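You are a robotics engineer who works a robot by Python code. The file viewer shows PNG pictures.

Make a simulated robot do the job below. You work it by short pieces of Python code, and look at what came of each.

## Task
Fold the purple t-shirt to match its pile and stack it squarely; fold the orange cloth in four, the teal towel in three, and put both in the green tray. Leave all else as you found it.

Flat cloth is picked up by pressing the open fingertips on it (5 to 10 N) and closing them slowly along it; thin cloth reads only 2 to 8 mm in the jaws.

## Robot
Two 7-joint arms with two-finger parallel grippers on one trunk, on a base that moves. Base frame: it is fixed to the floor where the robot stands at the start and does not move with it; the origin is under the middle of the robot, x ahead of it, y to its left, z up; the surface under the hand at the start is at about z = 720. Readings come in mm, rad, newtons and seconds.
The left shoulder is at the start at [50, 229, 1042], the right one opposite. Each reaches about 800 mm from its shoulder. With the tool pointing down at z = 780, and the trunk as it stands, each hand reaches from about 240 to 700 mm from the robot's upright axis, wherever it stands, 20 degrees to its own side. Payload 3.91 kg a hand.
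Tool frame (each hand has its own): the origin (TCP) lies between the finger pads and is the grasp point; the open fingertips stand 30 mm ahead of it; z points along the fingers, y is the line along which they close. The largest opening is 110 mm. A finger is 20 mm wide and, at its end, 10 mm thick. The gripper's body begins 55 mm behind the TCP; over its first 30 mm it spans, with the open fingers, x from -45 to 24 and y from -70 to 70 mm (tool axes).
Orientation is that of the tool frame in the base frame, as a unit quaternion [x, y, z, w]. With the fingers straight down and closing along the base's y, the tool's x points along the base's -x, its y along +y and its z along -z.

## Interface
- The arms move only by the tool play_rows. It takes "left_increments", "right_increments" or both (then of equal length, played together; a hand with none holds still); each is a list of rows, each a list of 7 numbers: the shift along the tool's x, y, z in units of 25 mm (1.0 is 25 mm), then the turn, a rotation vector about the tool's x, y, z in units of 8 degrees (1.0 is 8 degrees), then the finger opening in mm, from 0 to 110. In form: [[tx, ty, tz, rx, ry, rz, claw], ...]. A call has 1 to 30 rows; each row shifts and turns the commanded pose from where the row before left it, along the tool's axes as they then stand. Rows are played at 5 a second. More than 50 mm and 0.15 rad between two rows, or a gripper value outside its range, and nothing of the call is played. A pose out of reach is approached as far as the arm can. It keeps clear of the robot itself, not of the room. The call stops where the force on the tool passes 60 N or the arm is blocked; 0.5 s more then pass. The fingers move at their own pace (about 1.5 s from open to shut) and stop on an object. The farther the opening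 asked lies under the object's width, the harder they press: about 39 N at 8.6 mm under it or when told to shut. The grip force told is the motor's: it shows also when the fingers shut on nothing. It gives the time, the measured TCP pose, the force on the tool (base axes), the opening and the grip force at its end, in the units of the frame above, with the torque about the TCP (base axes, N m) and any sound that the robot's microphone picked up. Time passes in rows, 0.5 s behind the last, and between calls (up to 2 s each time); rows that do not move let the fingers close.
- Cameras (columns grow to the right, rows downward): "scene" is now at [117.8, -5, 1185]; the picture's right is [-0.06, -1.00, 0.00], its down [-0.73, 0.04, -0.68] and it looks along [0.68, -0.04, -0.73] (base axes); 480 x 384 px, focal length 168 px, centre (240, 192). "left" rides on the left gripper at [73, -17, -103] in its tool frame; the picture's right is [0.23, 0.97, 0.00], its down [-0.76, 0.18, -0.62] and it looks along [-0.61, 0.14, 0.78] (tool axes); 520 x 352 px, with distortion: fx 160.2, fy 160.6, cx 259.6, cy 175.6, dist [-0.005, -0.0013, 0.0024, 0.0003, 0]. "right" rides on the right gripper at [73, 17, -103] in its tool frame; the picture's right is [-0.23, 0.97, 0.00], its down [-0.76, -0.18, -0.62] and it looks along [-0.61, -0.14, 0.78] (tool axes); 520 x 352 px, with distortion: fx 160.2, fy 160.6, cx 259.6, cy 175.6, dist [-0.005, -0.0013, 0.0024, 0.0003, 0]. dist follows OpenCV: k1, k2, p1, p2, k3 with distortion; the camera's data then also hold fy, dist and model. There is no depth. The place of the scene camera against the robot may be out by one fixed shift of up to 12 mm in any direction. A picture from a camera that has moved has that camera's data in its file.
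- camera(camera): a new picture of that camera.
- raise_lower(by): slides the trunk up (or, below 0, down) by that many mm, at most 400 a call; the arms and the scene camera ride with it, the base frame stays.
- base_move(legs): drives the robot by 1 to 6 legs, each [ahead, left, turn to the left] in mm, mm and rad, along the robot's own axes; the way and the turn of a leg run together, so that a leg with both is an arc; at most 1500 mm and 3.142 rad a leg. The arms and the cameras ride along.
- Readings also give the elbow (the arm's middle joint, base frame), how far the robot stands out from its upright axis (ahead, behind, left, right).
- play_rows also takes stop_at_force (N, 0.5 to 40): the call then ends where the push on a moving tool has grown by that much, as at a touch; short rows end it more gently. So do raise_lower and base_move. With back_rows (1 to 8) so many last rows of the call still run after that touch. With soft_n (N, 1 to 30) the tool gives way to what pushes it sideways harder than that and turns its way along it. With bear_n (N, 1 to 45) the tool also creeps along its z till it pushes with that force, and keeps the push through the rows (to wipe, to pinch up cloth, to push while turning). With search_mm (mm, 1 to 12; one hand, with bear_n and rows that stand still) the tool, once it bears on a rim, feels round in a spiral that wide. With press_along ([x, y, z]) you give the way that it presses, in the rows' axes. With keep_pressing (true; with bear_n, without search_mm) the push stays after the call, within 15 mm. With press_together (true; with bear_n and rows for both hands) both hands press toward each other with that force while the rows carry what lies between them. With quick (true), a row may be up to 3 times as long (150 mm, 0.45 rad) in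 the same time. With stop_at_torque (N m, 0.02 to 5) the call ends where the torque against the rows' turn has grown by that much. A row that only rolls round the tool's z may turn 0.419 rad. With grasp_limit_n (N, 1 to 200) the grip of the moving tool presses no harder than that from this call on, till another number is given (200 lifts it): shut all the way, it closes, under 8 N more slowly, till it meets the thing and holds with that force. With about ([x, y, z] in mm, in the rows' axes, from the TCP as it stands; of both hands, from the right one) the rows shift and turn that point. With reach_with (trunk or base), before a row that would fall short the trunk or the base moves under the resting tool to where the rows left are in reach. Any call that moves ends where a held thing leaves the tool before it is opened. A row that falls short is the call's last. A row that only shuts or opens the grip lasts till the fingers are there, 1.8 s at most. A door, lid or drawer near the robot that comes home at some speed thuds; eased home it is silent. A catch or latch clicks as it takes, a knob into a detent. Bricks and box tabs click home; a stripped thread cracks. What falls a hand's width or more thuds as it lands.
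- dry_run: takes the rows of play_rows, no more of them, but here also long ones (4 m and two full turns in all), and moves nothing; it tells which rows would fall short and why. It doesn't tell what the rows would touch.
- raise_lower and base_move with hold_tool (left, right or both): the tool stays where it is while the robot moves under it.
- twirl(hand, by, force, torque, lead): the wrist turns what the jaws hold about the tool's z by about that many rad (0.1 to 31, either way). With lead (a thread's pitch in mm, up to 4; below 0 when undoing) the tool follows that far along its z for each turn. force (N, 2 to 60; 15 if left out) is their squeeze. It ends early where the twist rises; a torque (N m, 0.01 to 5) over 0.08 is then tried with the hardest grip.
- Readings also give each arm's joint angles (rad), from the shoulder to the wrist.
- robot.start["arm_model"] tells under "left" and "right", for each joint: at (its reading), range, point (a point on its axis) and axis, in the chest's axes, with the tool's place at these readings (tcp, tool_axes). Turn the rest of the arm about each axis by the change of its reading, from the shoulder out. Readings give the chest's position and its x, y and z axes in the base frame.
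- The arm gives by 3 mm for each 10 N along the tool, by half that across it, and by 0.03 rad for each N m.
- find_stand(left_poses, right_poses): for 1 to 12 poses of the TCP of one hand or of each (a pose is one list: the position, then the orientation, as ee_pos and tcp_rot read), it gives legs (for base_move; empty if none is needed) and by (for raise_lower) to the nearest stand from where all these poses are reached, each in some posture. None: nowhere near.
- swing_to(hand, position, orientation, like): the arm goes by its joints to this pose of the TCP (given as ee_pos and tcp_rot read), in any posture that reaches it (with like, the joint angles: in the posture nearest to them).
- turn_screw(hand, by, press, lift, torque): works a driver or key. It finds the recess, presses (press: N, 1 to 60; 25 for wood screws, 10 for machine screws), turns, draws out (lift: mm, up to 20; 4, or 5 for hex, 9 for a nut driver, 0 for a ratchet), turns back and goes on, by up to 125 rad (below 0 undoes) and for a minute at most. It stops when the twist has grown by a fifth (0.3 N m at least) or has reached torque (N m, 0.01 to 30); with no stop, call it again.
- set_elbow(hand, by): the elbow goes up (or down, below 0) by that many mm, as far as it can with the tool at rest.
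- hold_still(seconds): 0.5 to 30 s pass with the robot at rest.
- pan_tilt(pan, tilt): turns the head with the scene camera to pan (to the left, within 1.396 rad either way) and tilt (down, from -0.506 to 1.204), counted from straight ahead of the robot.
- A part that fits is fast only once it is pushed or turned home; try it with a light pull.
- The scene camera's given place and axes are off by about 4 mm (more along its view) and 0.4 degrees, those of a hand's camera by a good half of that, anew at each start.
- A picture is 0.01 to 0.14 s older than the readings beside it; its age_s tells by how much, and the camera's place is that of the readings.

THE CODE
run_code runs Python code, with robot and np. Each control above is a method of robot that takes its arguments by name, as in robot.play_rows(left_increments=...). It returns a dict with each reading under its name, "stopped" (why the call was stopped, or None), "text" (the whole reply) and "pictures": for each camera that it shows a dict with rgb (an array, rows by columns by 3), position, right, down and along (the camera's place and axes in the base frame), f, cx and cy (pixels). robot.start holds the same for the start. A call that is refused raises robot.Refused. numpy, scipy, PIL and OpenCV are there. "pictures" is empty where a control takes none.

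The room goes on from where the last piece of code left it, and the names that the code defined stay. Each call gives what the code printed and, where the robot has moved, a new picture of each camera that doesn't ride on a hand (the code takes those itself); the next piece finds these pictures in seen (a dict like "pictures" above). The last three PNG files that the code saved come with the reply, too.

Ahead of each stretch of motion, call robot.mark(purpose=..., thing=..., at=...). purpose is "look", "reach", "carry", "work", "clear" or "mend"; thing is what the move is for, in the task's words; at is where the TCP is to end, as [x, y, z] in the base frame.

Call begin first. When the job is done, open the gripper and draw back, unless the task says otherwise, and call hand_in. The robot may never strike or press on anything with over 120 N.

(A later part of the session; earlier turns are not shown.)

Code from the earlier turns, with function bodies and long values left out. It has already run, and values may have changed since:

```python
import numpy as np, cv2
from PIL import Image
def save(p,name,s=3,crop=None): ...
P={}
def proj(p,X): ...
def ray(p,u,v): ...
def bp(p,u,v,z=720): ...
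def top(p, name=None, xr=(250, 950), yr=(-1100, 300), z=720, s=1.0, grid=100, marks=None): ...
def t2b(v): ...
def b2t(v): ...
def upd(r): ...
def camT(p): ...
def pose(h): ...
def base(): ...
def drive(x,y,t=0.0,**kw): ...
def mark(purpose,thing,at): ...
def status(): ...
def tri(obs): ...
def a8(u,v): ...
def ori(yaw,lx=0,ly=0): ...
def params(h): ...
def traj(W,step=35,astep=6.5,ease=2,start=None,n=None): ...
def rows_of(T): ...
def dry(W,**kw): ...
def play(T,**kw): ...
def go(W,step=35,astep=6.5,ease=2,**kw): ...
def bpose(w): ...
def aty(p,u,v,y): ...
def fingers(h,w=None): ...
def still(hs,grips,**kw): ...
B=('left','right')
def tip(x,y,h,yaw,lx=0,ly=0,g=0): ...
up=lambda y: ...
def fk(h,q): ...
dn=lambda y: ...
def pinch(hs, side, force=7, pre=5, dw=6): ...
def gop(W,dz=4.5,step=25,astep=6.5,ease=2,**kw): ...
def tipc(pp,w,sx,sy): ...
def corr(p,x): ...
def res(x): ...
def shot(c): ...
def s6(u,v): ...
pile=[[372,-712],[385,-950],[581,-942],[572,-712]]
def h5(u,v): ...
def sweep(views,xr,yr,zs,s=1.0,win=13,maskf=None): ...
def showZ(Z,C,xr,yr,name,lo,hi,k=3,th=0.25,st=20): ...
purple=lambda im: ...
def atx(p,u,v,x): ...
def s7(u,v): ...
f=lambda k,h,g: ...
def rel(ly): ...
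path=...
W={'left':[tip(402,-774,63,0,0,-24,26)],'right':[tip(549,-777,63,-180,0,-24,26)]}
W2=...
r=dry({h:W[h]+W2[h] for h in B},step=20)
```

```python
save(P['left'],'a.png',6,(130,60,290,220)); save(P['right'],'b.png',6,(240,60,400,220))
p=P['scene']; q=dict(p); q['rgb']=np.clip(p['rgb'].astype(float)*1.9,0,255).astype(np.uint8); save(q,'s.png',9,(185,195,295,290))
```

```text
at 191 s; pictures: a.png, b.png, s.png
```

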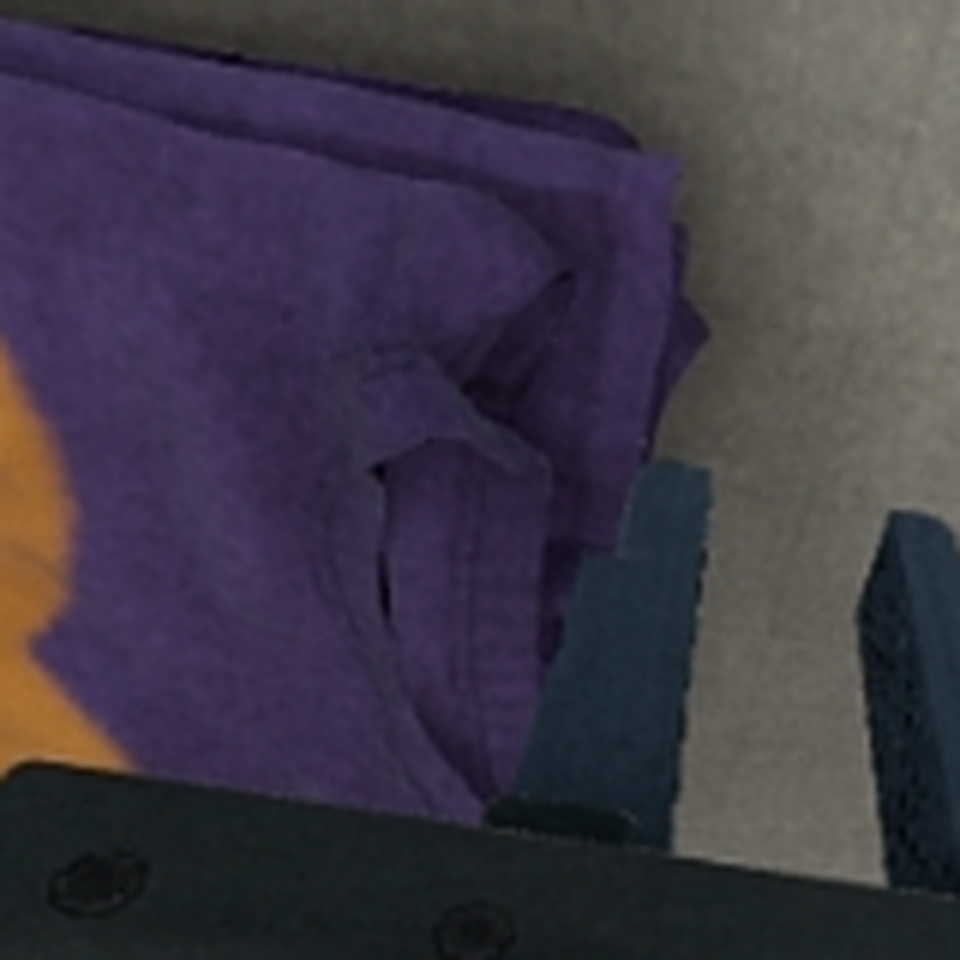

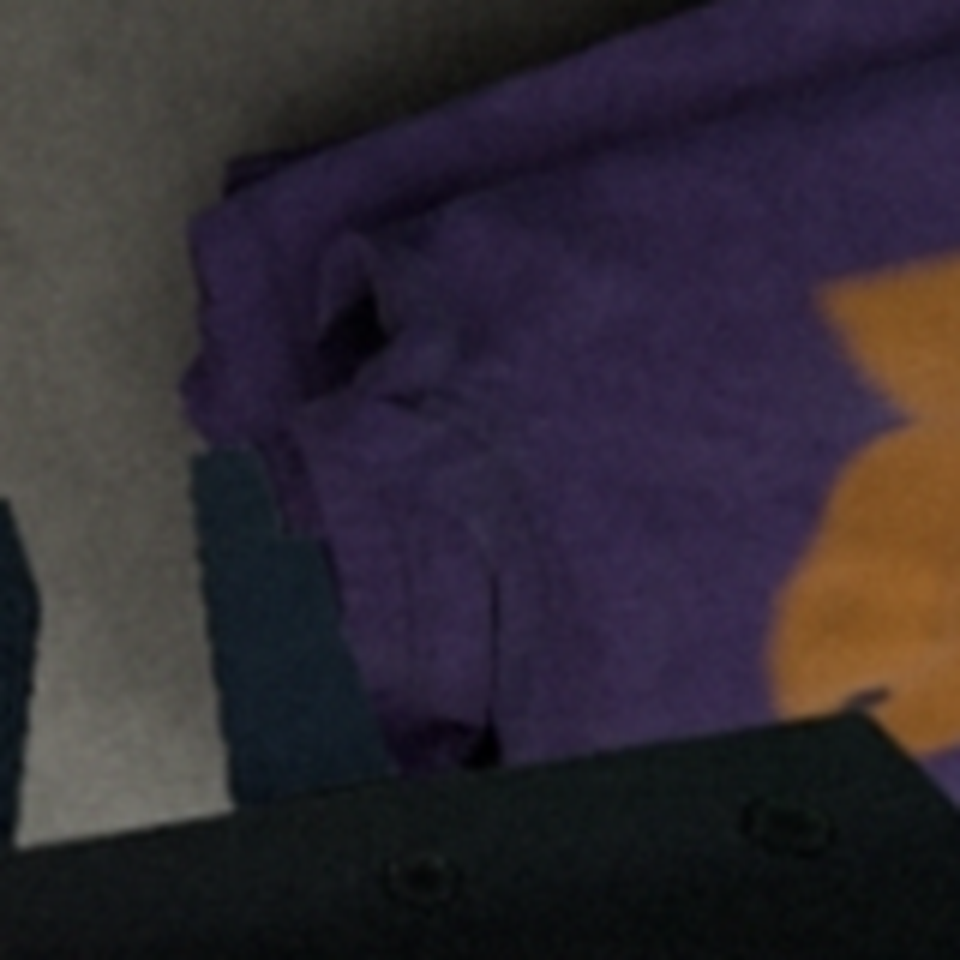

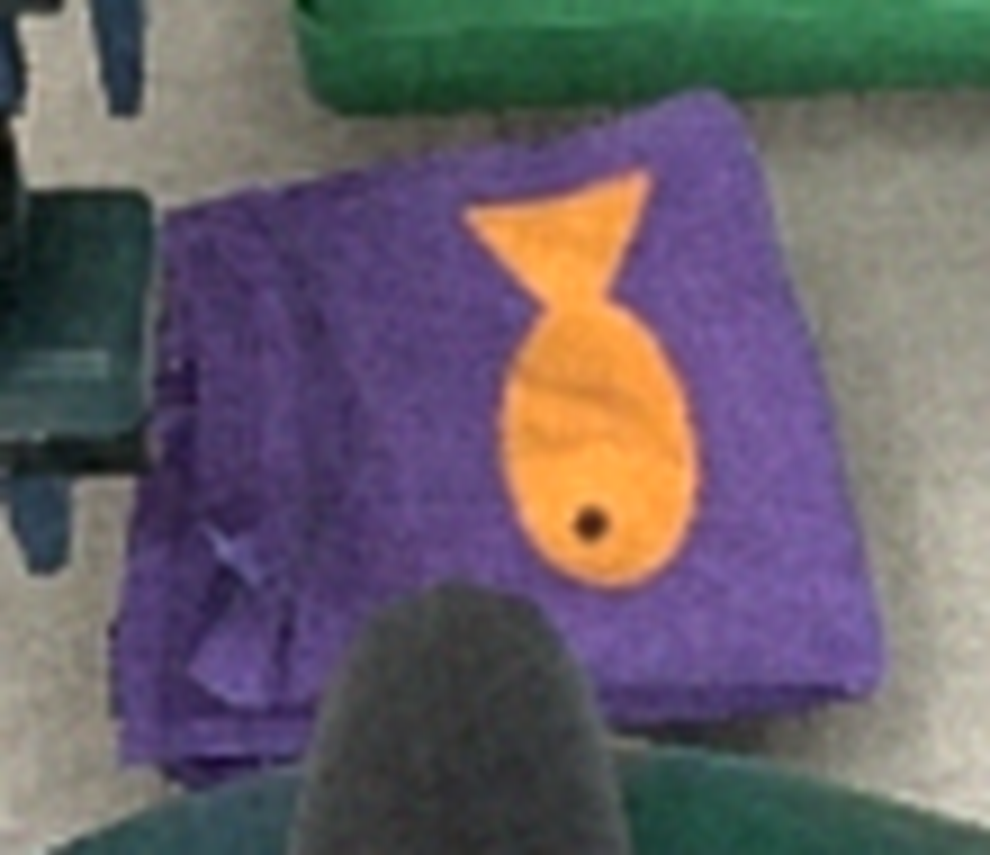

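```python
L,R_,Sn=P['left'],P['right'],P['scene']
for n,obs in dict(neckN=[(L,221.7,137.5),(Sn,207.8,253.3)],shN=[(L,225.3,105.3),(Sn,206.1,269.2)],eye=[(L,109.5,113.5),(Sn,250.8,253.1)],
   tailR=[(L,101.5,195),(R_,462.5,96),(Sn,257.4,213.9)],tailL=[(R_,376,107),(Sn,236.3,218.3)],FR=[(Sn,264.4,205),(R_,517,40),(L,90,206)],
   hemN=[(L,243.3,86.3),(Sn,198.2,280)],hemF=[(R_,271.5,96.5),(Sn,203.3,218.5)],neckF=[(R_,290,127),(Sn,207,229)]).items():
    print(n,tri(obs))
```

```text
neckN (array([ 443. , -740.9,  755.9]), [[-0.2, -0.9], [-0.1, -0.4]])
shN (array([ 396.4, -740. ,  755.9]), [[0.0, -0.2], [0.0, -0.1]])
eye (array([ 424.5, -867.9,  781.5]), [[-0.1, -0.5], [-0.0, -0.2]])
tailR (array([ 544.2, -900.7,  802. ]), [[0.4, -0.8], [0.2, 0.5], [-0.0, -0.4]])
tailL (array([ 542. , -832.3,  784.6]), [[-0.6, 0.3], [0.1, -0.1]])
FR (array([ 582.1, -930.4,  795.6]), [[0.1, 0.1], [3.5, -0.1], [1.9, -0.3]])
hemN (array([ 369.5, -720.6,  754.8]), [[-0.1, 0.1], [-0.0, 0.1]])
hemF (array([ 570.1, -716.2,  752.1]), [[-0.4, 0.2], [0.2, -0.0]])
neckF (array([ 524.7, -734.3,  756.4]), [[-1.0, 0.4], [0.5, -0.1]])
at 191 s; pictures: none, as the robot has not moved
```

```python
for n,obs in dict(crestN=[(L,196.7,118.3),(Sn,214.5,260.5)],neckline=[(L,194,156.7),(R_,322.5,168.3)],crestF=[(R_,313,120),(Sn,215,225)]).items():
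    print(n,tri(obs))
def br(p,g=1.8):
    q=dict(p); q['rgb']=np.clip(p['rgb'].astype(float)*g,0,255).astype(np.uint8); return q
ims=[]
for z in (760,775):
    row=[]
    for p in (L,R_,Sn):
        top(br(p),'h.png',xr=(350,600),yr=(-830,-690),z=z,s=3,grid=25); row.append(np.array(Image.open('h.png').convert('RGB')))
    ims.append(np.hstack(row))
Image.fromarray(ims[0]).save('a.png'); Image.fromarray(ims[1]).save('b.png')
```

```text
crestN (array([ 404.5, -767.9,  795.9]), [[-0.0, -0.7], [-0.0, -0.3]])
neckline (array([ 465.3, -774.4,  786.6]), [[-0.5, -0.0], [-0.4, -0.0]])
crestF (array([ 532.6, -763.4,  767. ]), [[-2.5, 1.1], [1.0, -0.3]])
at 191 s; pictures: h.png, a.png, b.png
```

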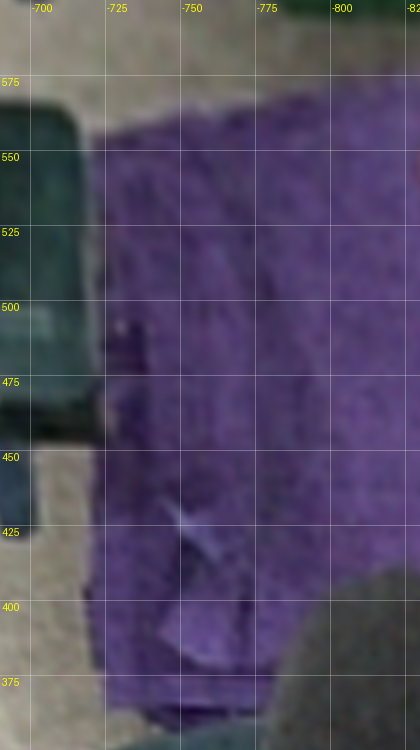

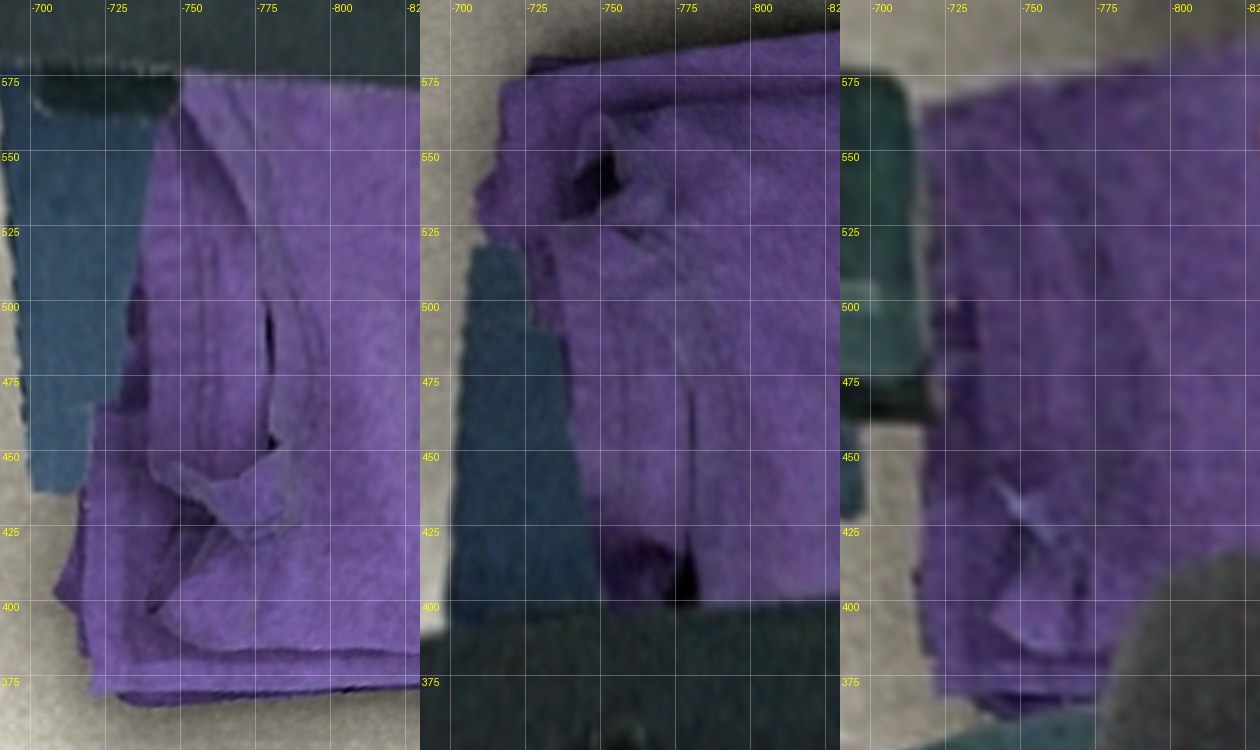

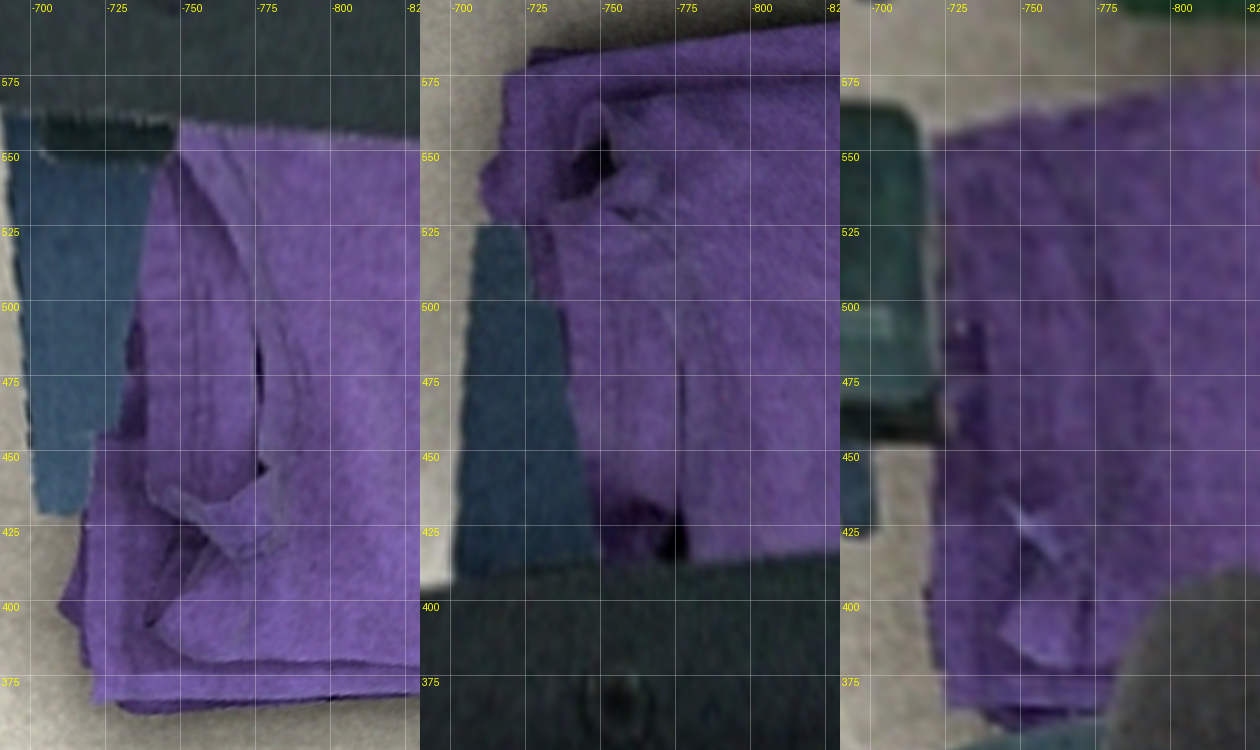

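```python
mark('work','purple t-shirt',[562,-918,800])
W={'left':[tip(425,-790,95,0,0,0,8),tip(424,-792,55,0,0,0,8),tip(419,-755,43,0,0,0,8),tip(412,-714,37,0,0,0,8)],
   'right':[tip(558,-850,125,-180,0,0,26),tip(562,-912,105,-180,0,0,26),tip(562,-916,70,-180,0,0,26),tip(562,-916,48,-180,0,0,26)]}
r=dry(W,step=22)
if 'every row' in r['text']:
    go(W,step=22); status()
shot('scene'); shot('left'); shot('right')
save(br(P['left'],1.4),'l.png',2); save(br(P['right'],1.4),'r.png',2)
```

```text
rows 16 | every row is in reach
left [ 412.7 -714.9  789. ] z [-0.  0. -1.] y [0. 1. 0.] F [ 0.  -0.5  0.7] w 8.6 gf 0.0 q [ 1.39  0.66 -1.88  2.23  1.2  -1.34  1.63]
right [ 562.5 -915.6  798.7] z [-0.01  0.01 -1.  ] y [ 0.   -1.   -0.01] F [0.6 0.1 1. ] w 26.2 gf 0.1 q [ 1.43  0.48 -1.76  1.66 -1.71  1.33  1.21]
base [ 1.09155e+02 -8.29558e+02 -2.00000e-03] chest [260.1, -795.1, 1106.3] clock 195.0
at 195 s; pictures: scene, l.png, r.png
```

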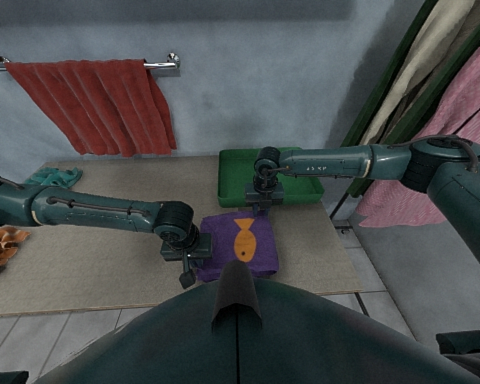

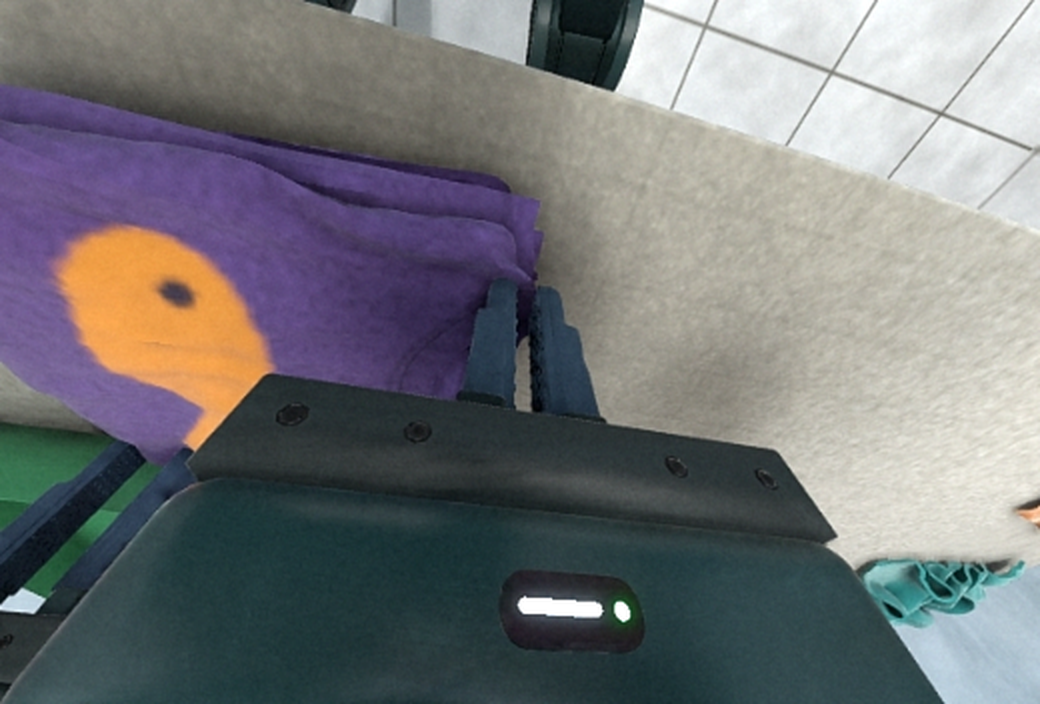

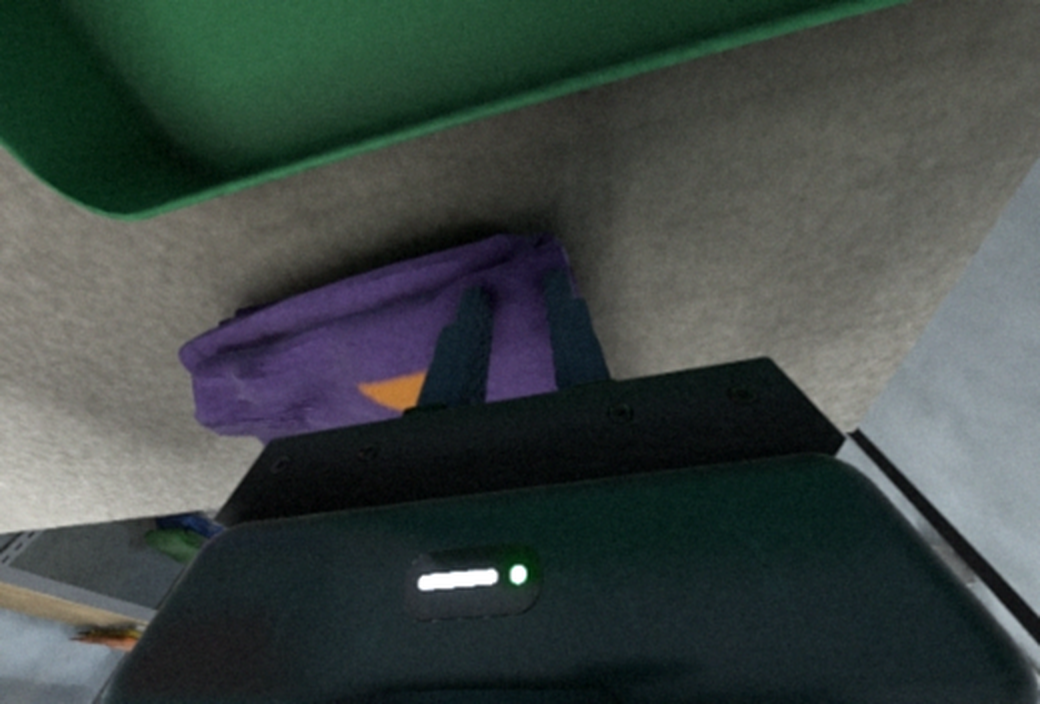

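```python
r=still(B,{'left':[8]*5,'right':[26]*5},bear_n=7); status()
mark('clear','purple t-shirt',[420,-680,900])
W={'left':[tip(413,-712,70,0,0,0,8),tip(420,-660,150,0,0,0,20)],
   'right':[tip(562,-916,90,-180,0,0,26),tip(570,-905,170,-180,0,0,26)]}
gop(W,step=30); status()
shot('scene'); shot('left'); shot('right')
save(br(P['left'],1.4),'l.png',2); save(br(P['right'],1.4),'r.png',2)
top(br(P['scene'],1.4),'t.png',xr=(320,650),yr=(-1020,-660),z=770,s=2.5,grid=50,marks=pile)
```

```text
left [ 412.2 -715.3  782.1] z [-0.  0. -1.] y [0. 1. 0.] F [-0.1 -0.4  1.7] w 8.6 gf 0.1 q [ 1.38  0.66 -1.88  2.22  1.18 -1.33  1.63]
right [ 562.2 -915.6  789.4] z [-0.01  0.01 -1.  ] y [ 0.   -1.   -0.01] F [0.  0.1 1.8] w 26.2 gf 0.1 q [ 1.41  0.47 -1.77  1.65 -1.73  1.31  1.2 ]
base [ 1.09155e+02 -8.29558e+02 -2.00000e-03] chest [260.1, -795.1, 1106.3] clock 196.5
right off by [0.1 0.3 4.8]
left [ 419.4 -658.9  905.5] z [-0. -0. -1.] y [ 0.  1. -0.] F [-0.  -0.1  0.2] w 18.5 gf 0.1 q [ 1.64  0.93 -1.7   2.38  1.54 -1.48  1.45]
right [ 570.1 -904.7  926.8] z [ 0. -0. -1.] y [ 0. -1.  0.] F [0.3 0.1 0. ] w 26.2 gf 0.0 q [ 1.62  0.46 -1.62  1.68 -1.53  1.54  1.22]
base [ 1.09254e+02 -8.29576e+02 -2.00000e-03] chest [260.4, -795.0, 1110.4] clock 198.6
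at 199 s; pictures: scene, l.png, r.png, t.png
```

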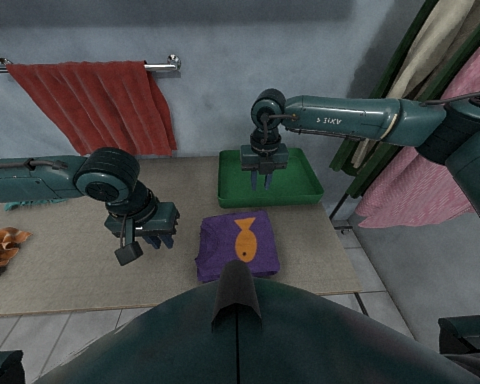

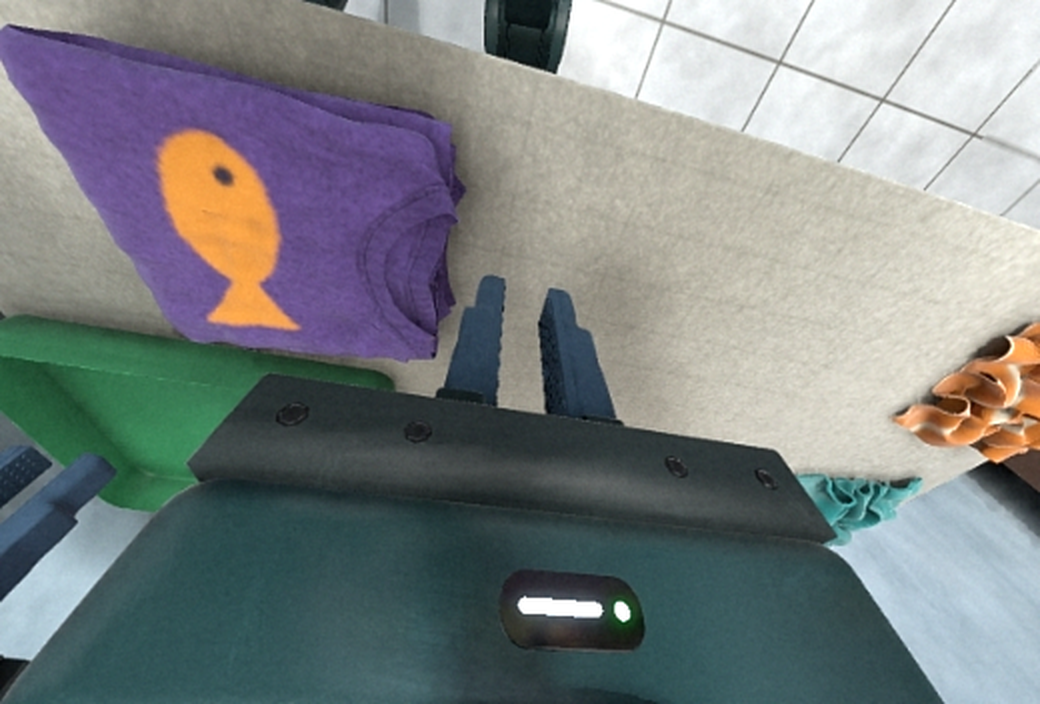

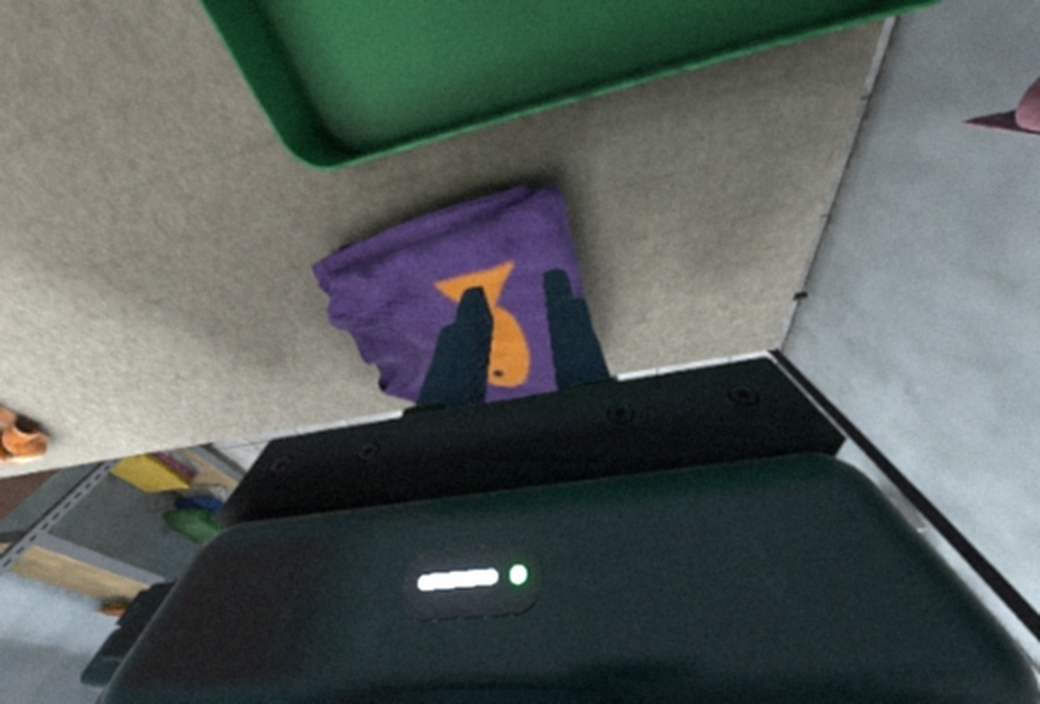

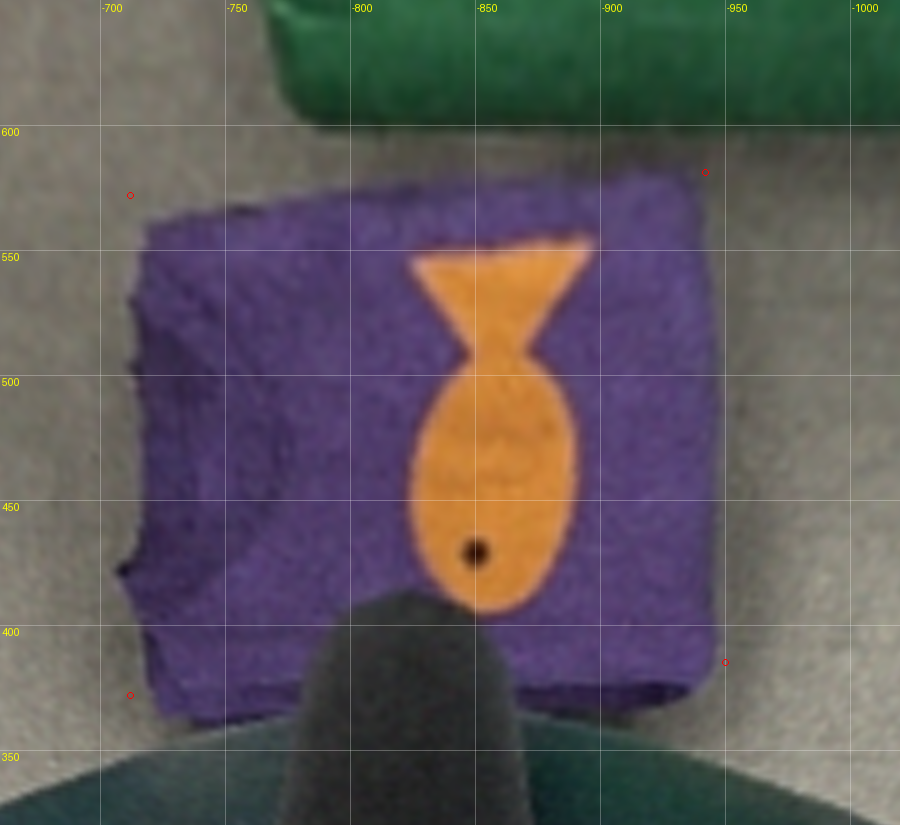

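```python
shirt_done={k:P[k] for k in P}
mark('reach','orange cloth',[430,90,905])
drive(118,-70,0.0); status()
shot('scene'); shot('left'); shot('right')
o1={k:P[k] for k in P}
save(br(P['scene'],1.3),'s.png',2);save(br(P['left'],1.3),'l.png',2); save(br(P['right'],1.3),'r.png',2)
```

```text
left [426.1  98.7 905.5] z [-0. -0. -1.] y [-0.  1. -0.] F [-0.3  0.1  0.1] w 18.5 gf 0.1 q [ 1.64  0.92 -1.7   2.38  1.54 -1.49  1.45]
right [ 577.3 -146.1  926.7] z [ 0. -0. -1.] y [ 0. -1.  0.] F [0.2 0.2 0.2] w 26.2 gf 0.0 q [ 1.62  0.46 -1.62  1.69 -1.53  1.54  1.22]
base [ 1.22864e+02 -7.27390e+01  1.00000e-03] chest [130.3, -49.4, 1110.5] clock 205.6
at 206 s; pictures: scene, s.png, l.png, r.png
```

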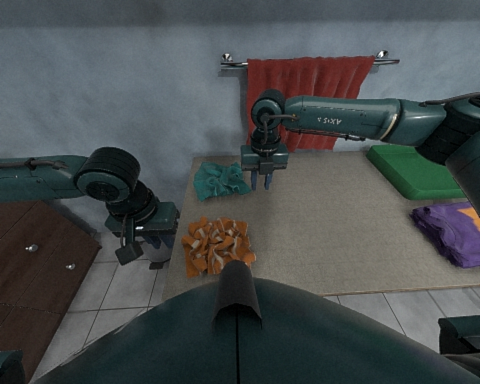

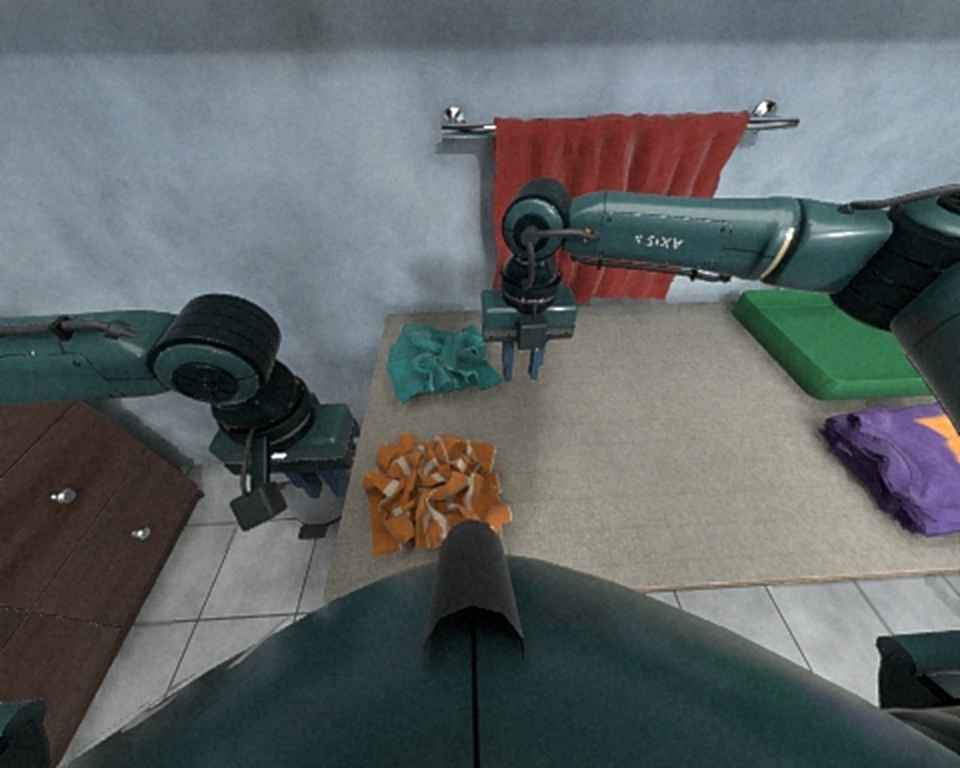

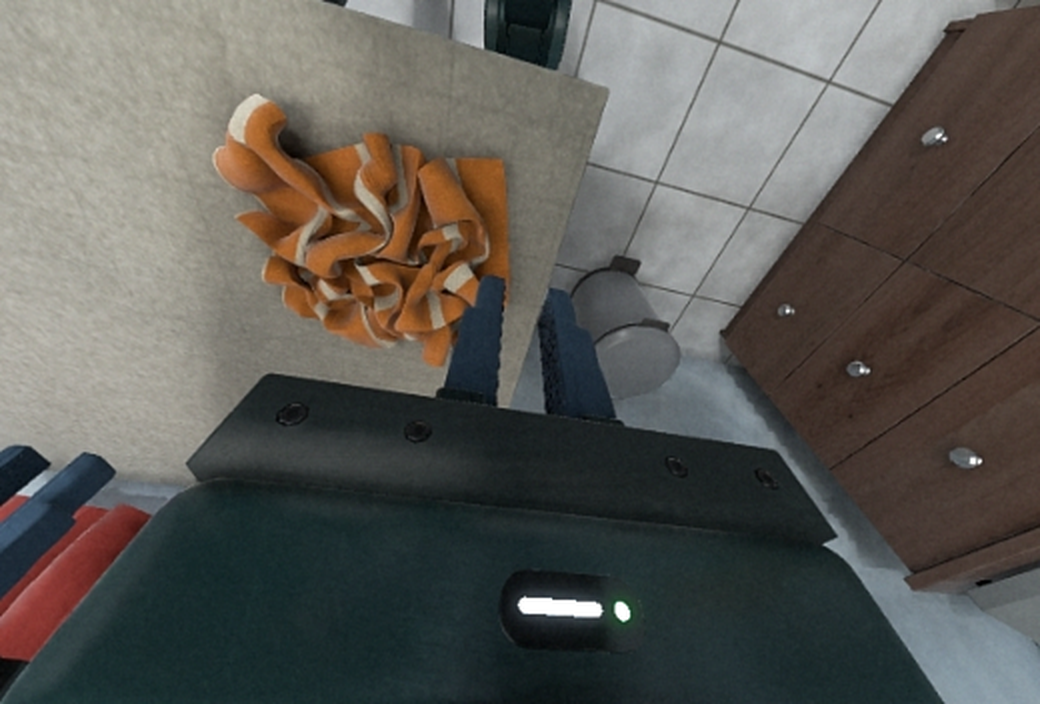

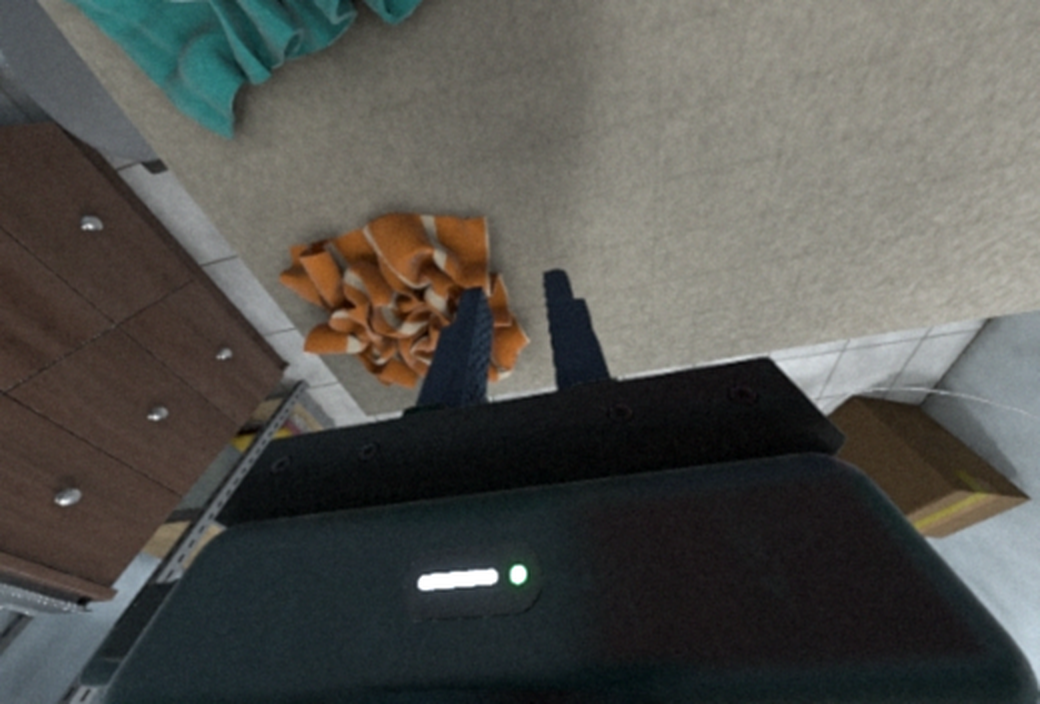

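```python
save(br(P['left'],1.3),'l.png',6,(95,35,275,195)); save(br(P['right'],1.5),'r.png',7,(130,90,280,210)); save(br(P['scene'],1.3),'s.png',11,(175,205,265,285))
```

```text
at 206 s; pictures: l.png, r.png, s.png
```

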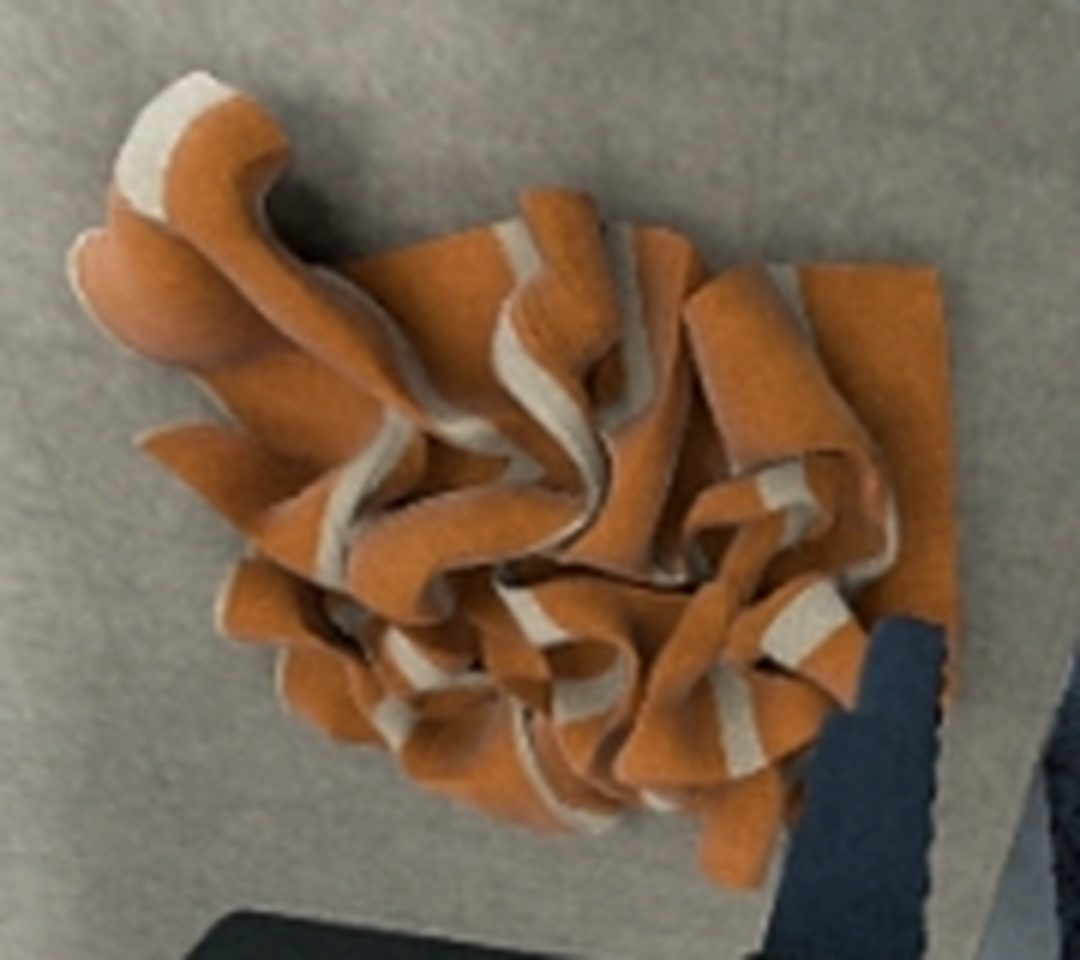

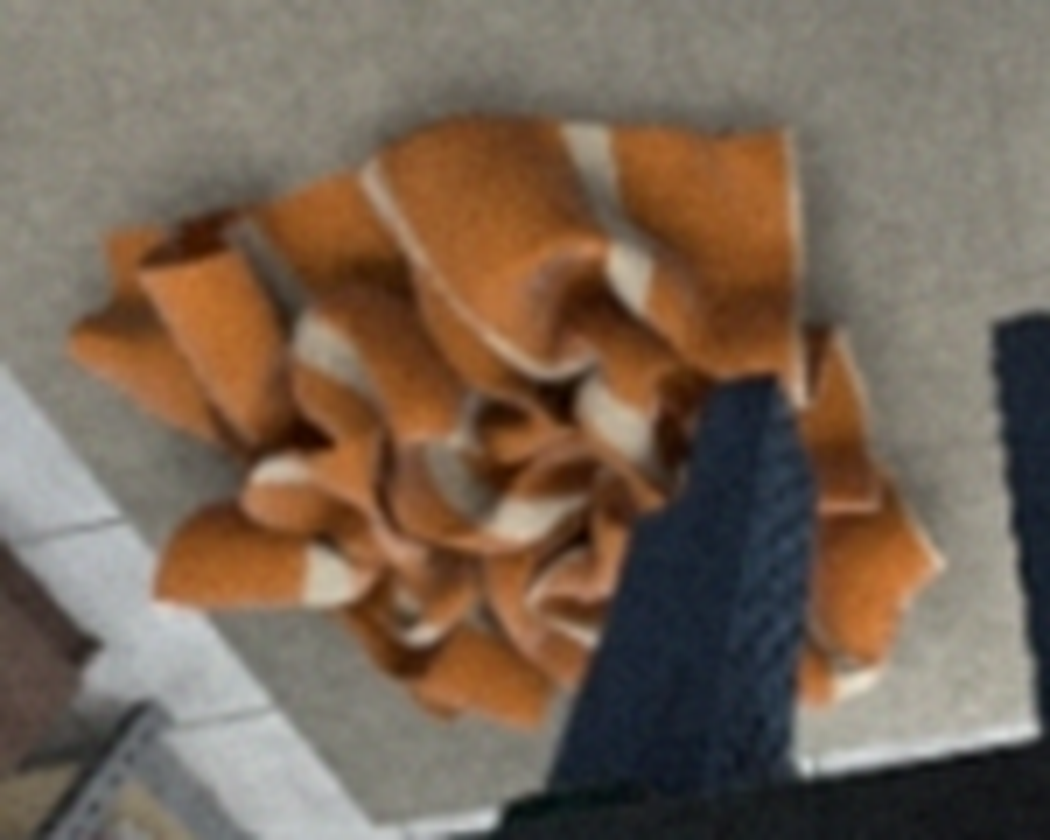

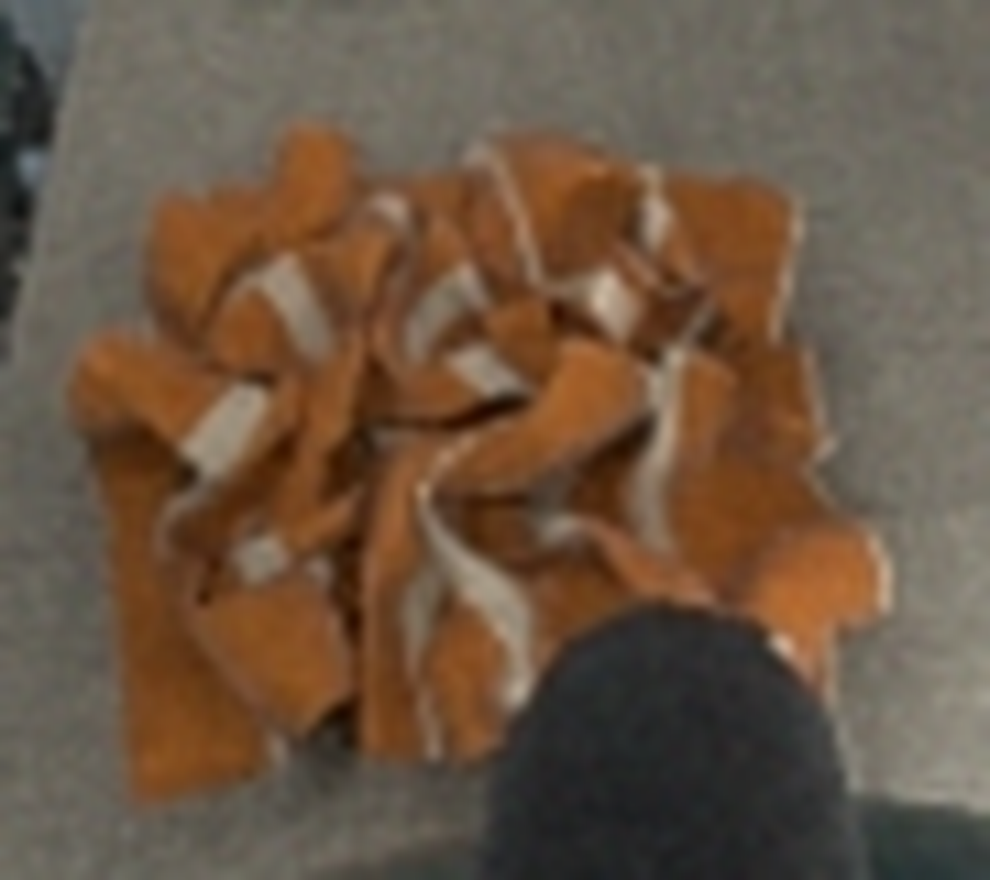

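```python
L,R_,Sn=P['left'],P['right'],P['scene']
print('FR',bp(R_,242.9,108.6,724),bp(Sn,175+800/11,205+190/11,724),tri([(R_,242.9,108.6),(Sn,175+800/11,205+190/11)]))
print('FL',bp(R_,145,123.6,724),bp(Sn,193.6,222.3,724),tri([(R_,145,123.6),(Sn,193.6,222.3)]))
print('NL',bp(L,95+940/6,35+268/6,724),bp(Sn,175+135/11,205+805/11,724))
top(br(R_,1.5),'a.png',xr=(450,680),yr=(-170,150),z=724,s=3.4,grid=25)
top(br(Sn,1.3),'b.png',xr=(350,700),yr=(-170,150),z=724,s=3,grid=50)
top(br(L,1.3),'t.png',xr=(340,690),yr=(-170,150),z=724,s=3,grid=50)
```

```text
FR [ 573.49352113 -114.88580632  724.        ] [ 572.11788572 -114.77631875  724.        ] (array([ 573.1, -114.8,  722.5]), [[0.1, 0.0], [-0.0, -0.0]])
FL [589.89375132  78.58245447 724.        ] [583.60082961  84.30126096 724.        ] (array([588.5,  86.1, 715.7]), [[-0.5, -0.0], [0.2, 0.1]])
NL [391.9112843   77.97592386 724.        ] [392.70501589  76.98995848 724.        ]
at 206 s; pictures: a.png, b.png, t.png
```

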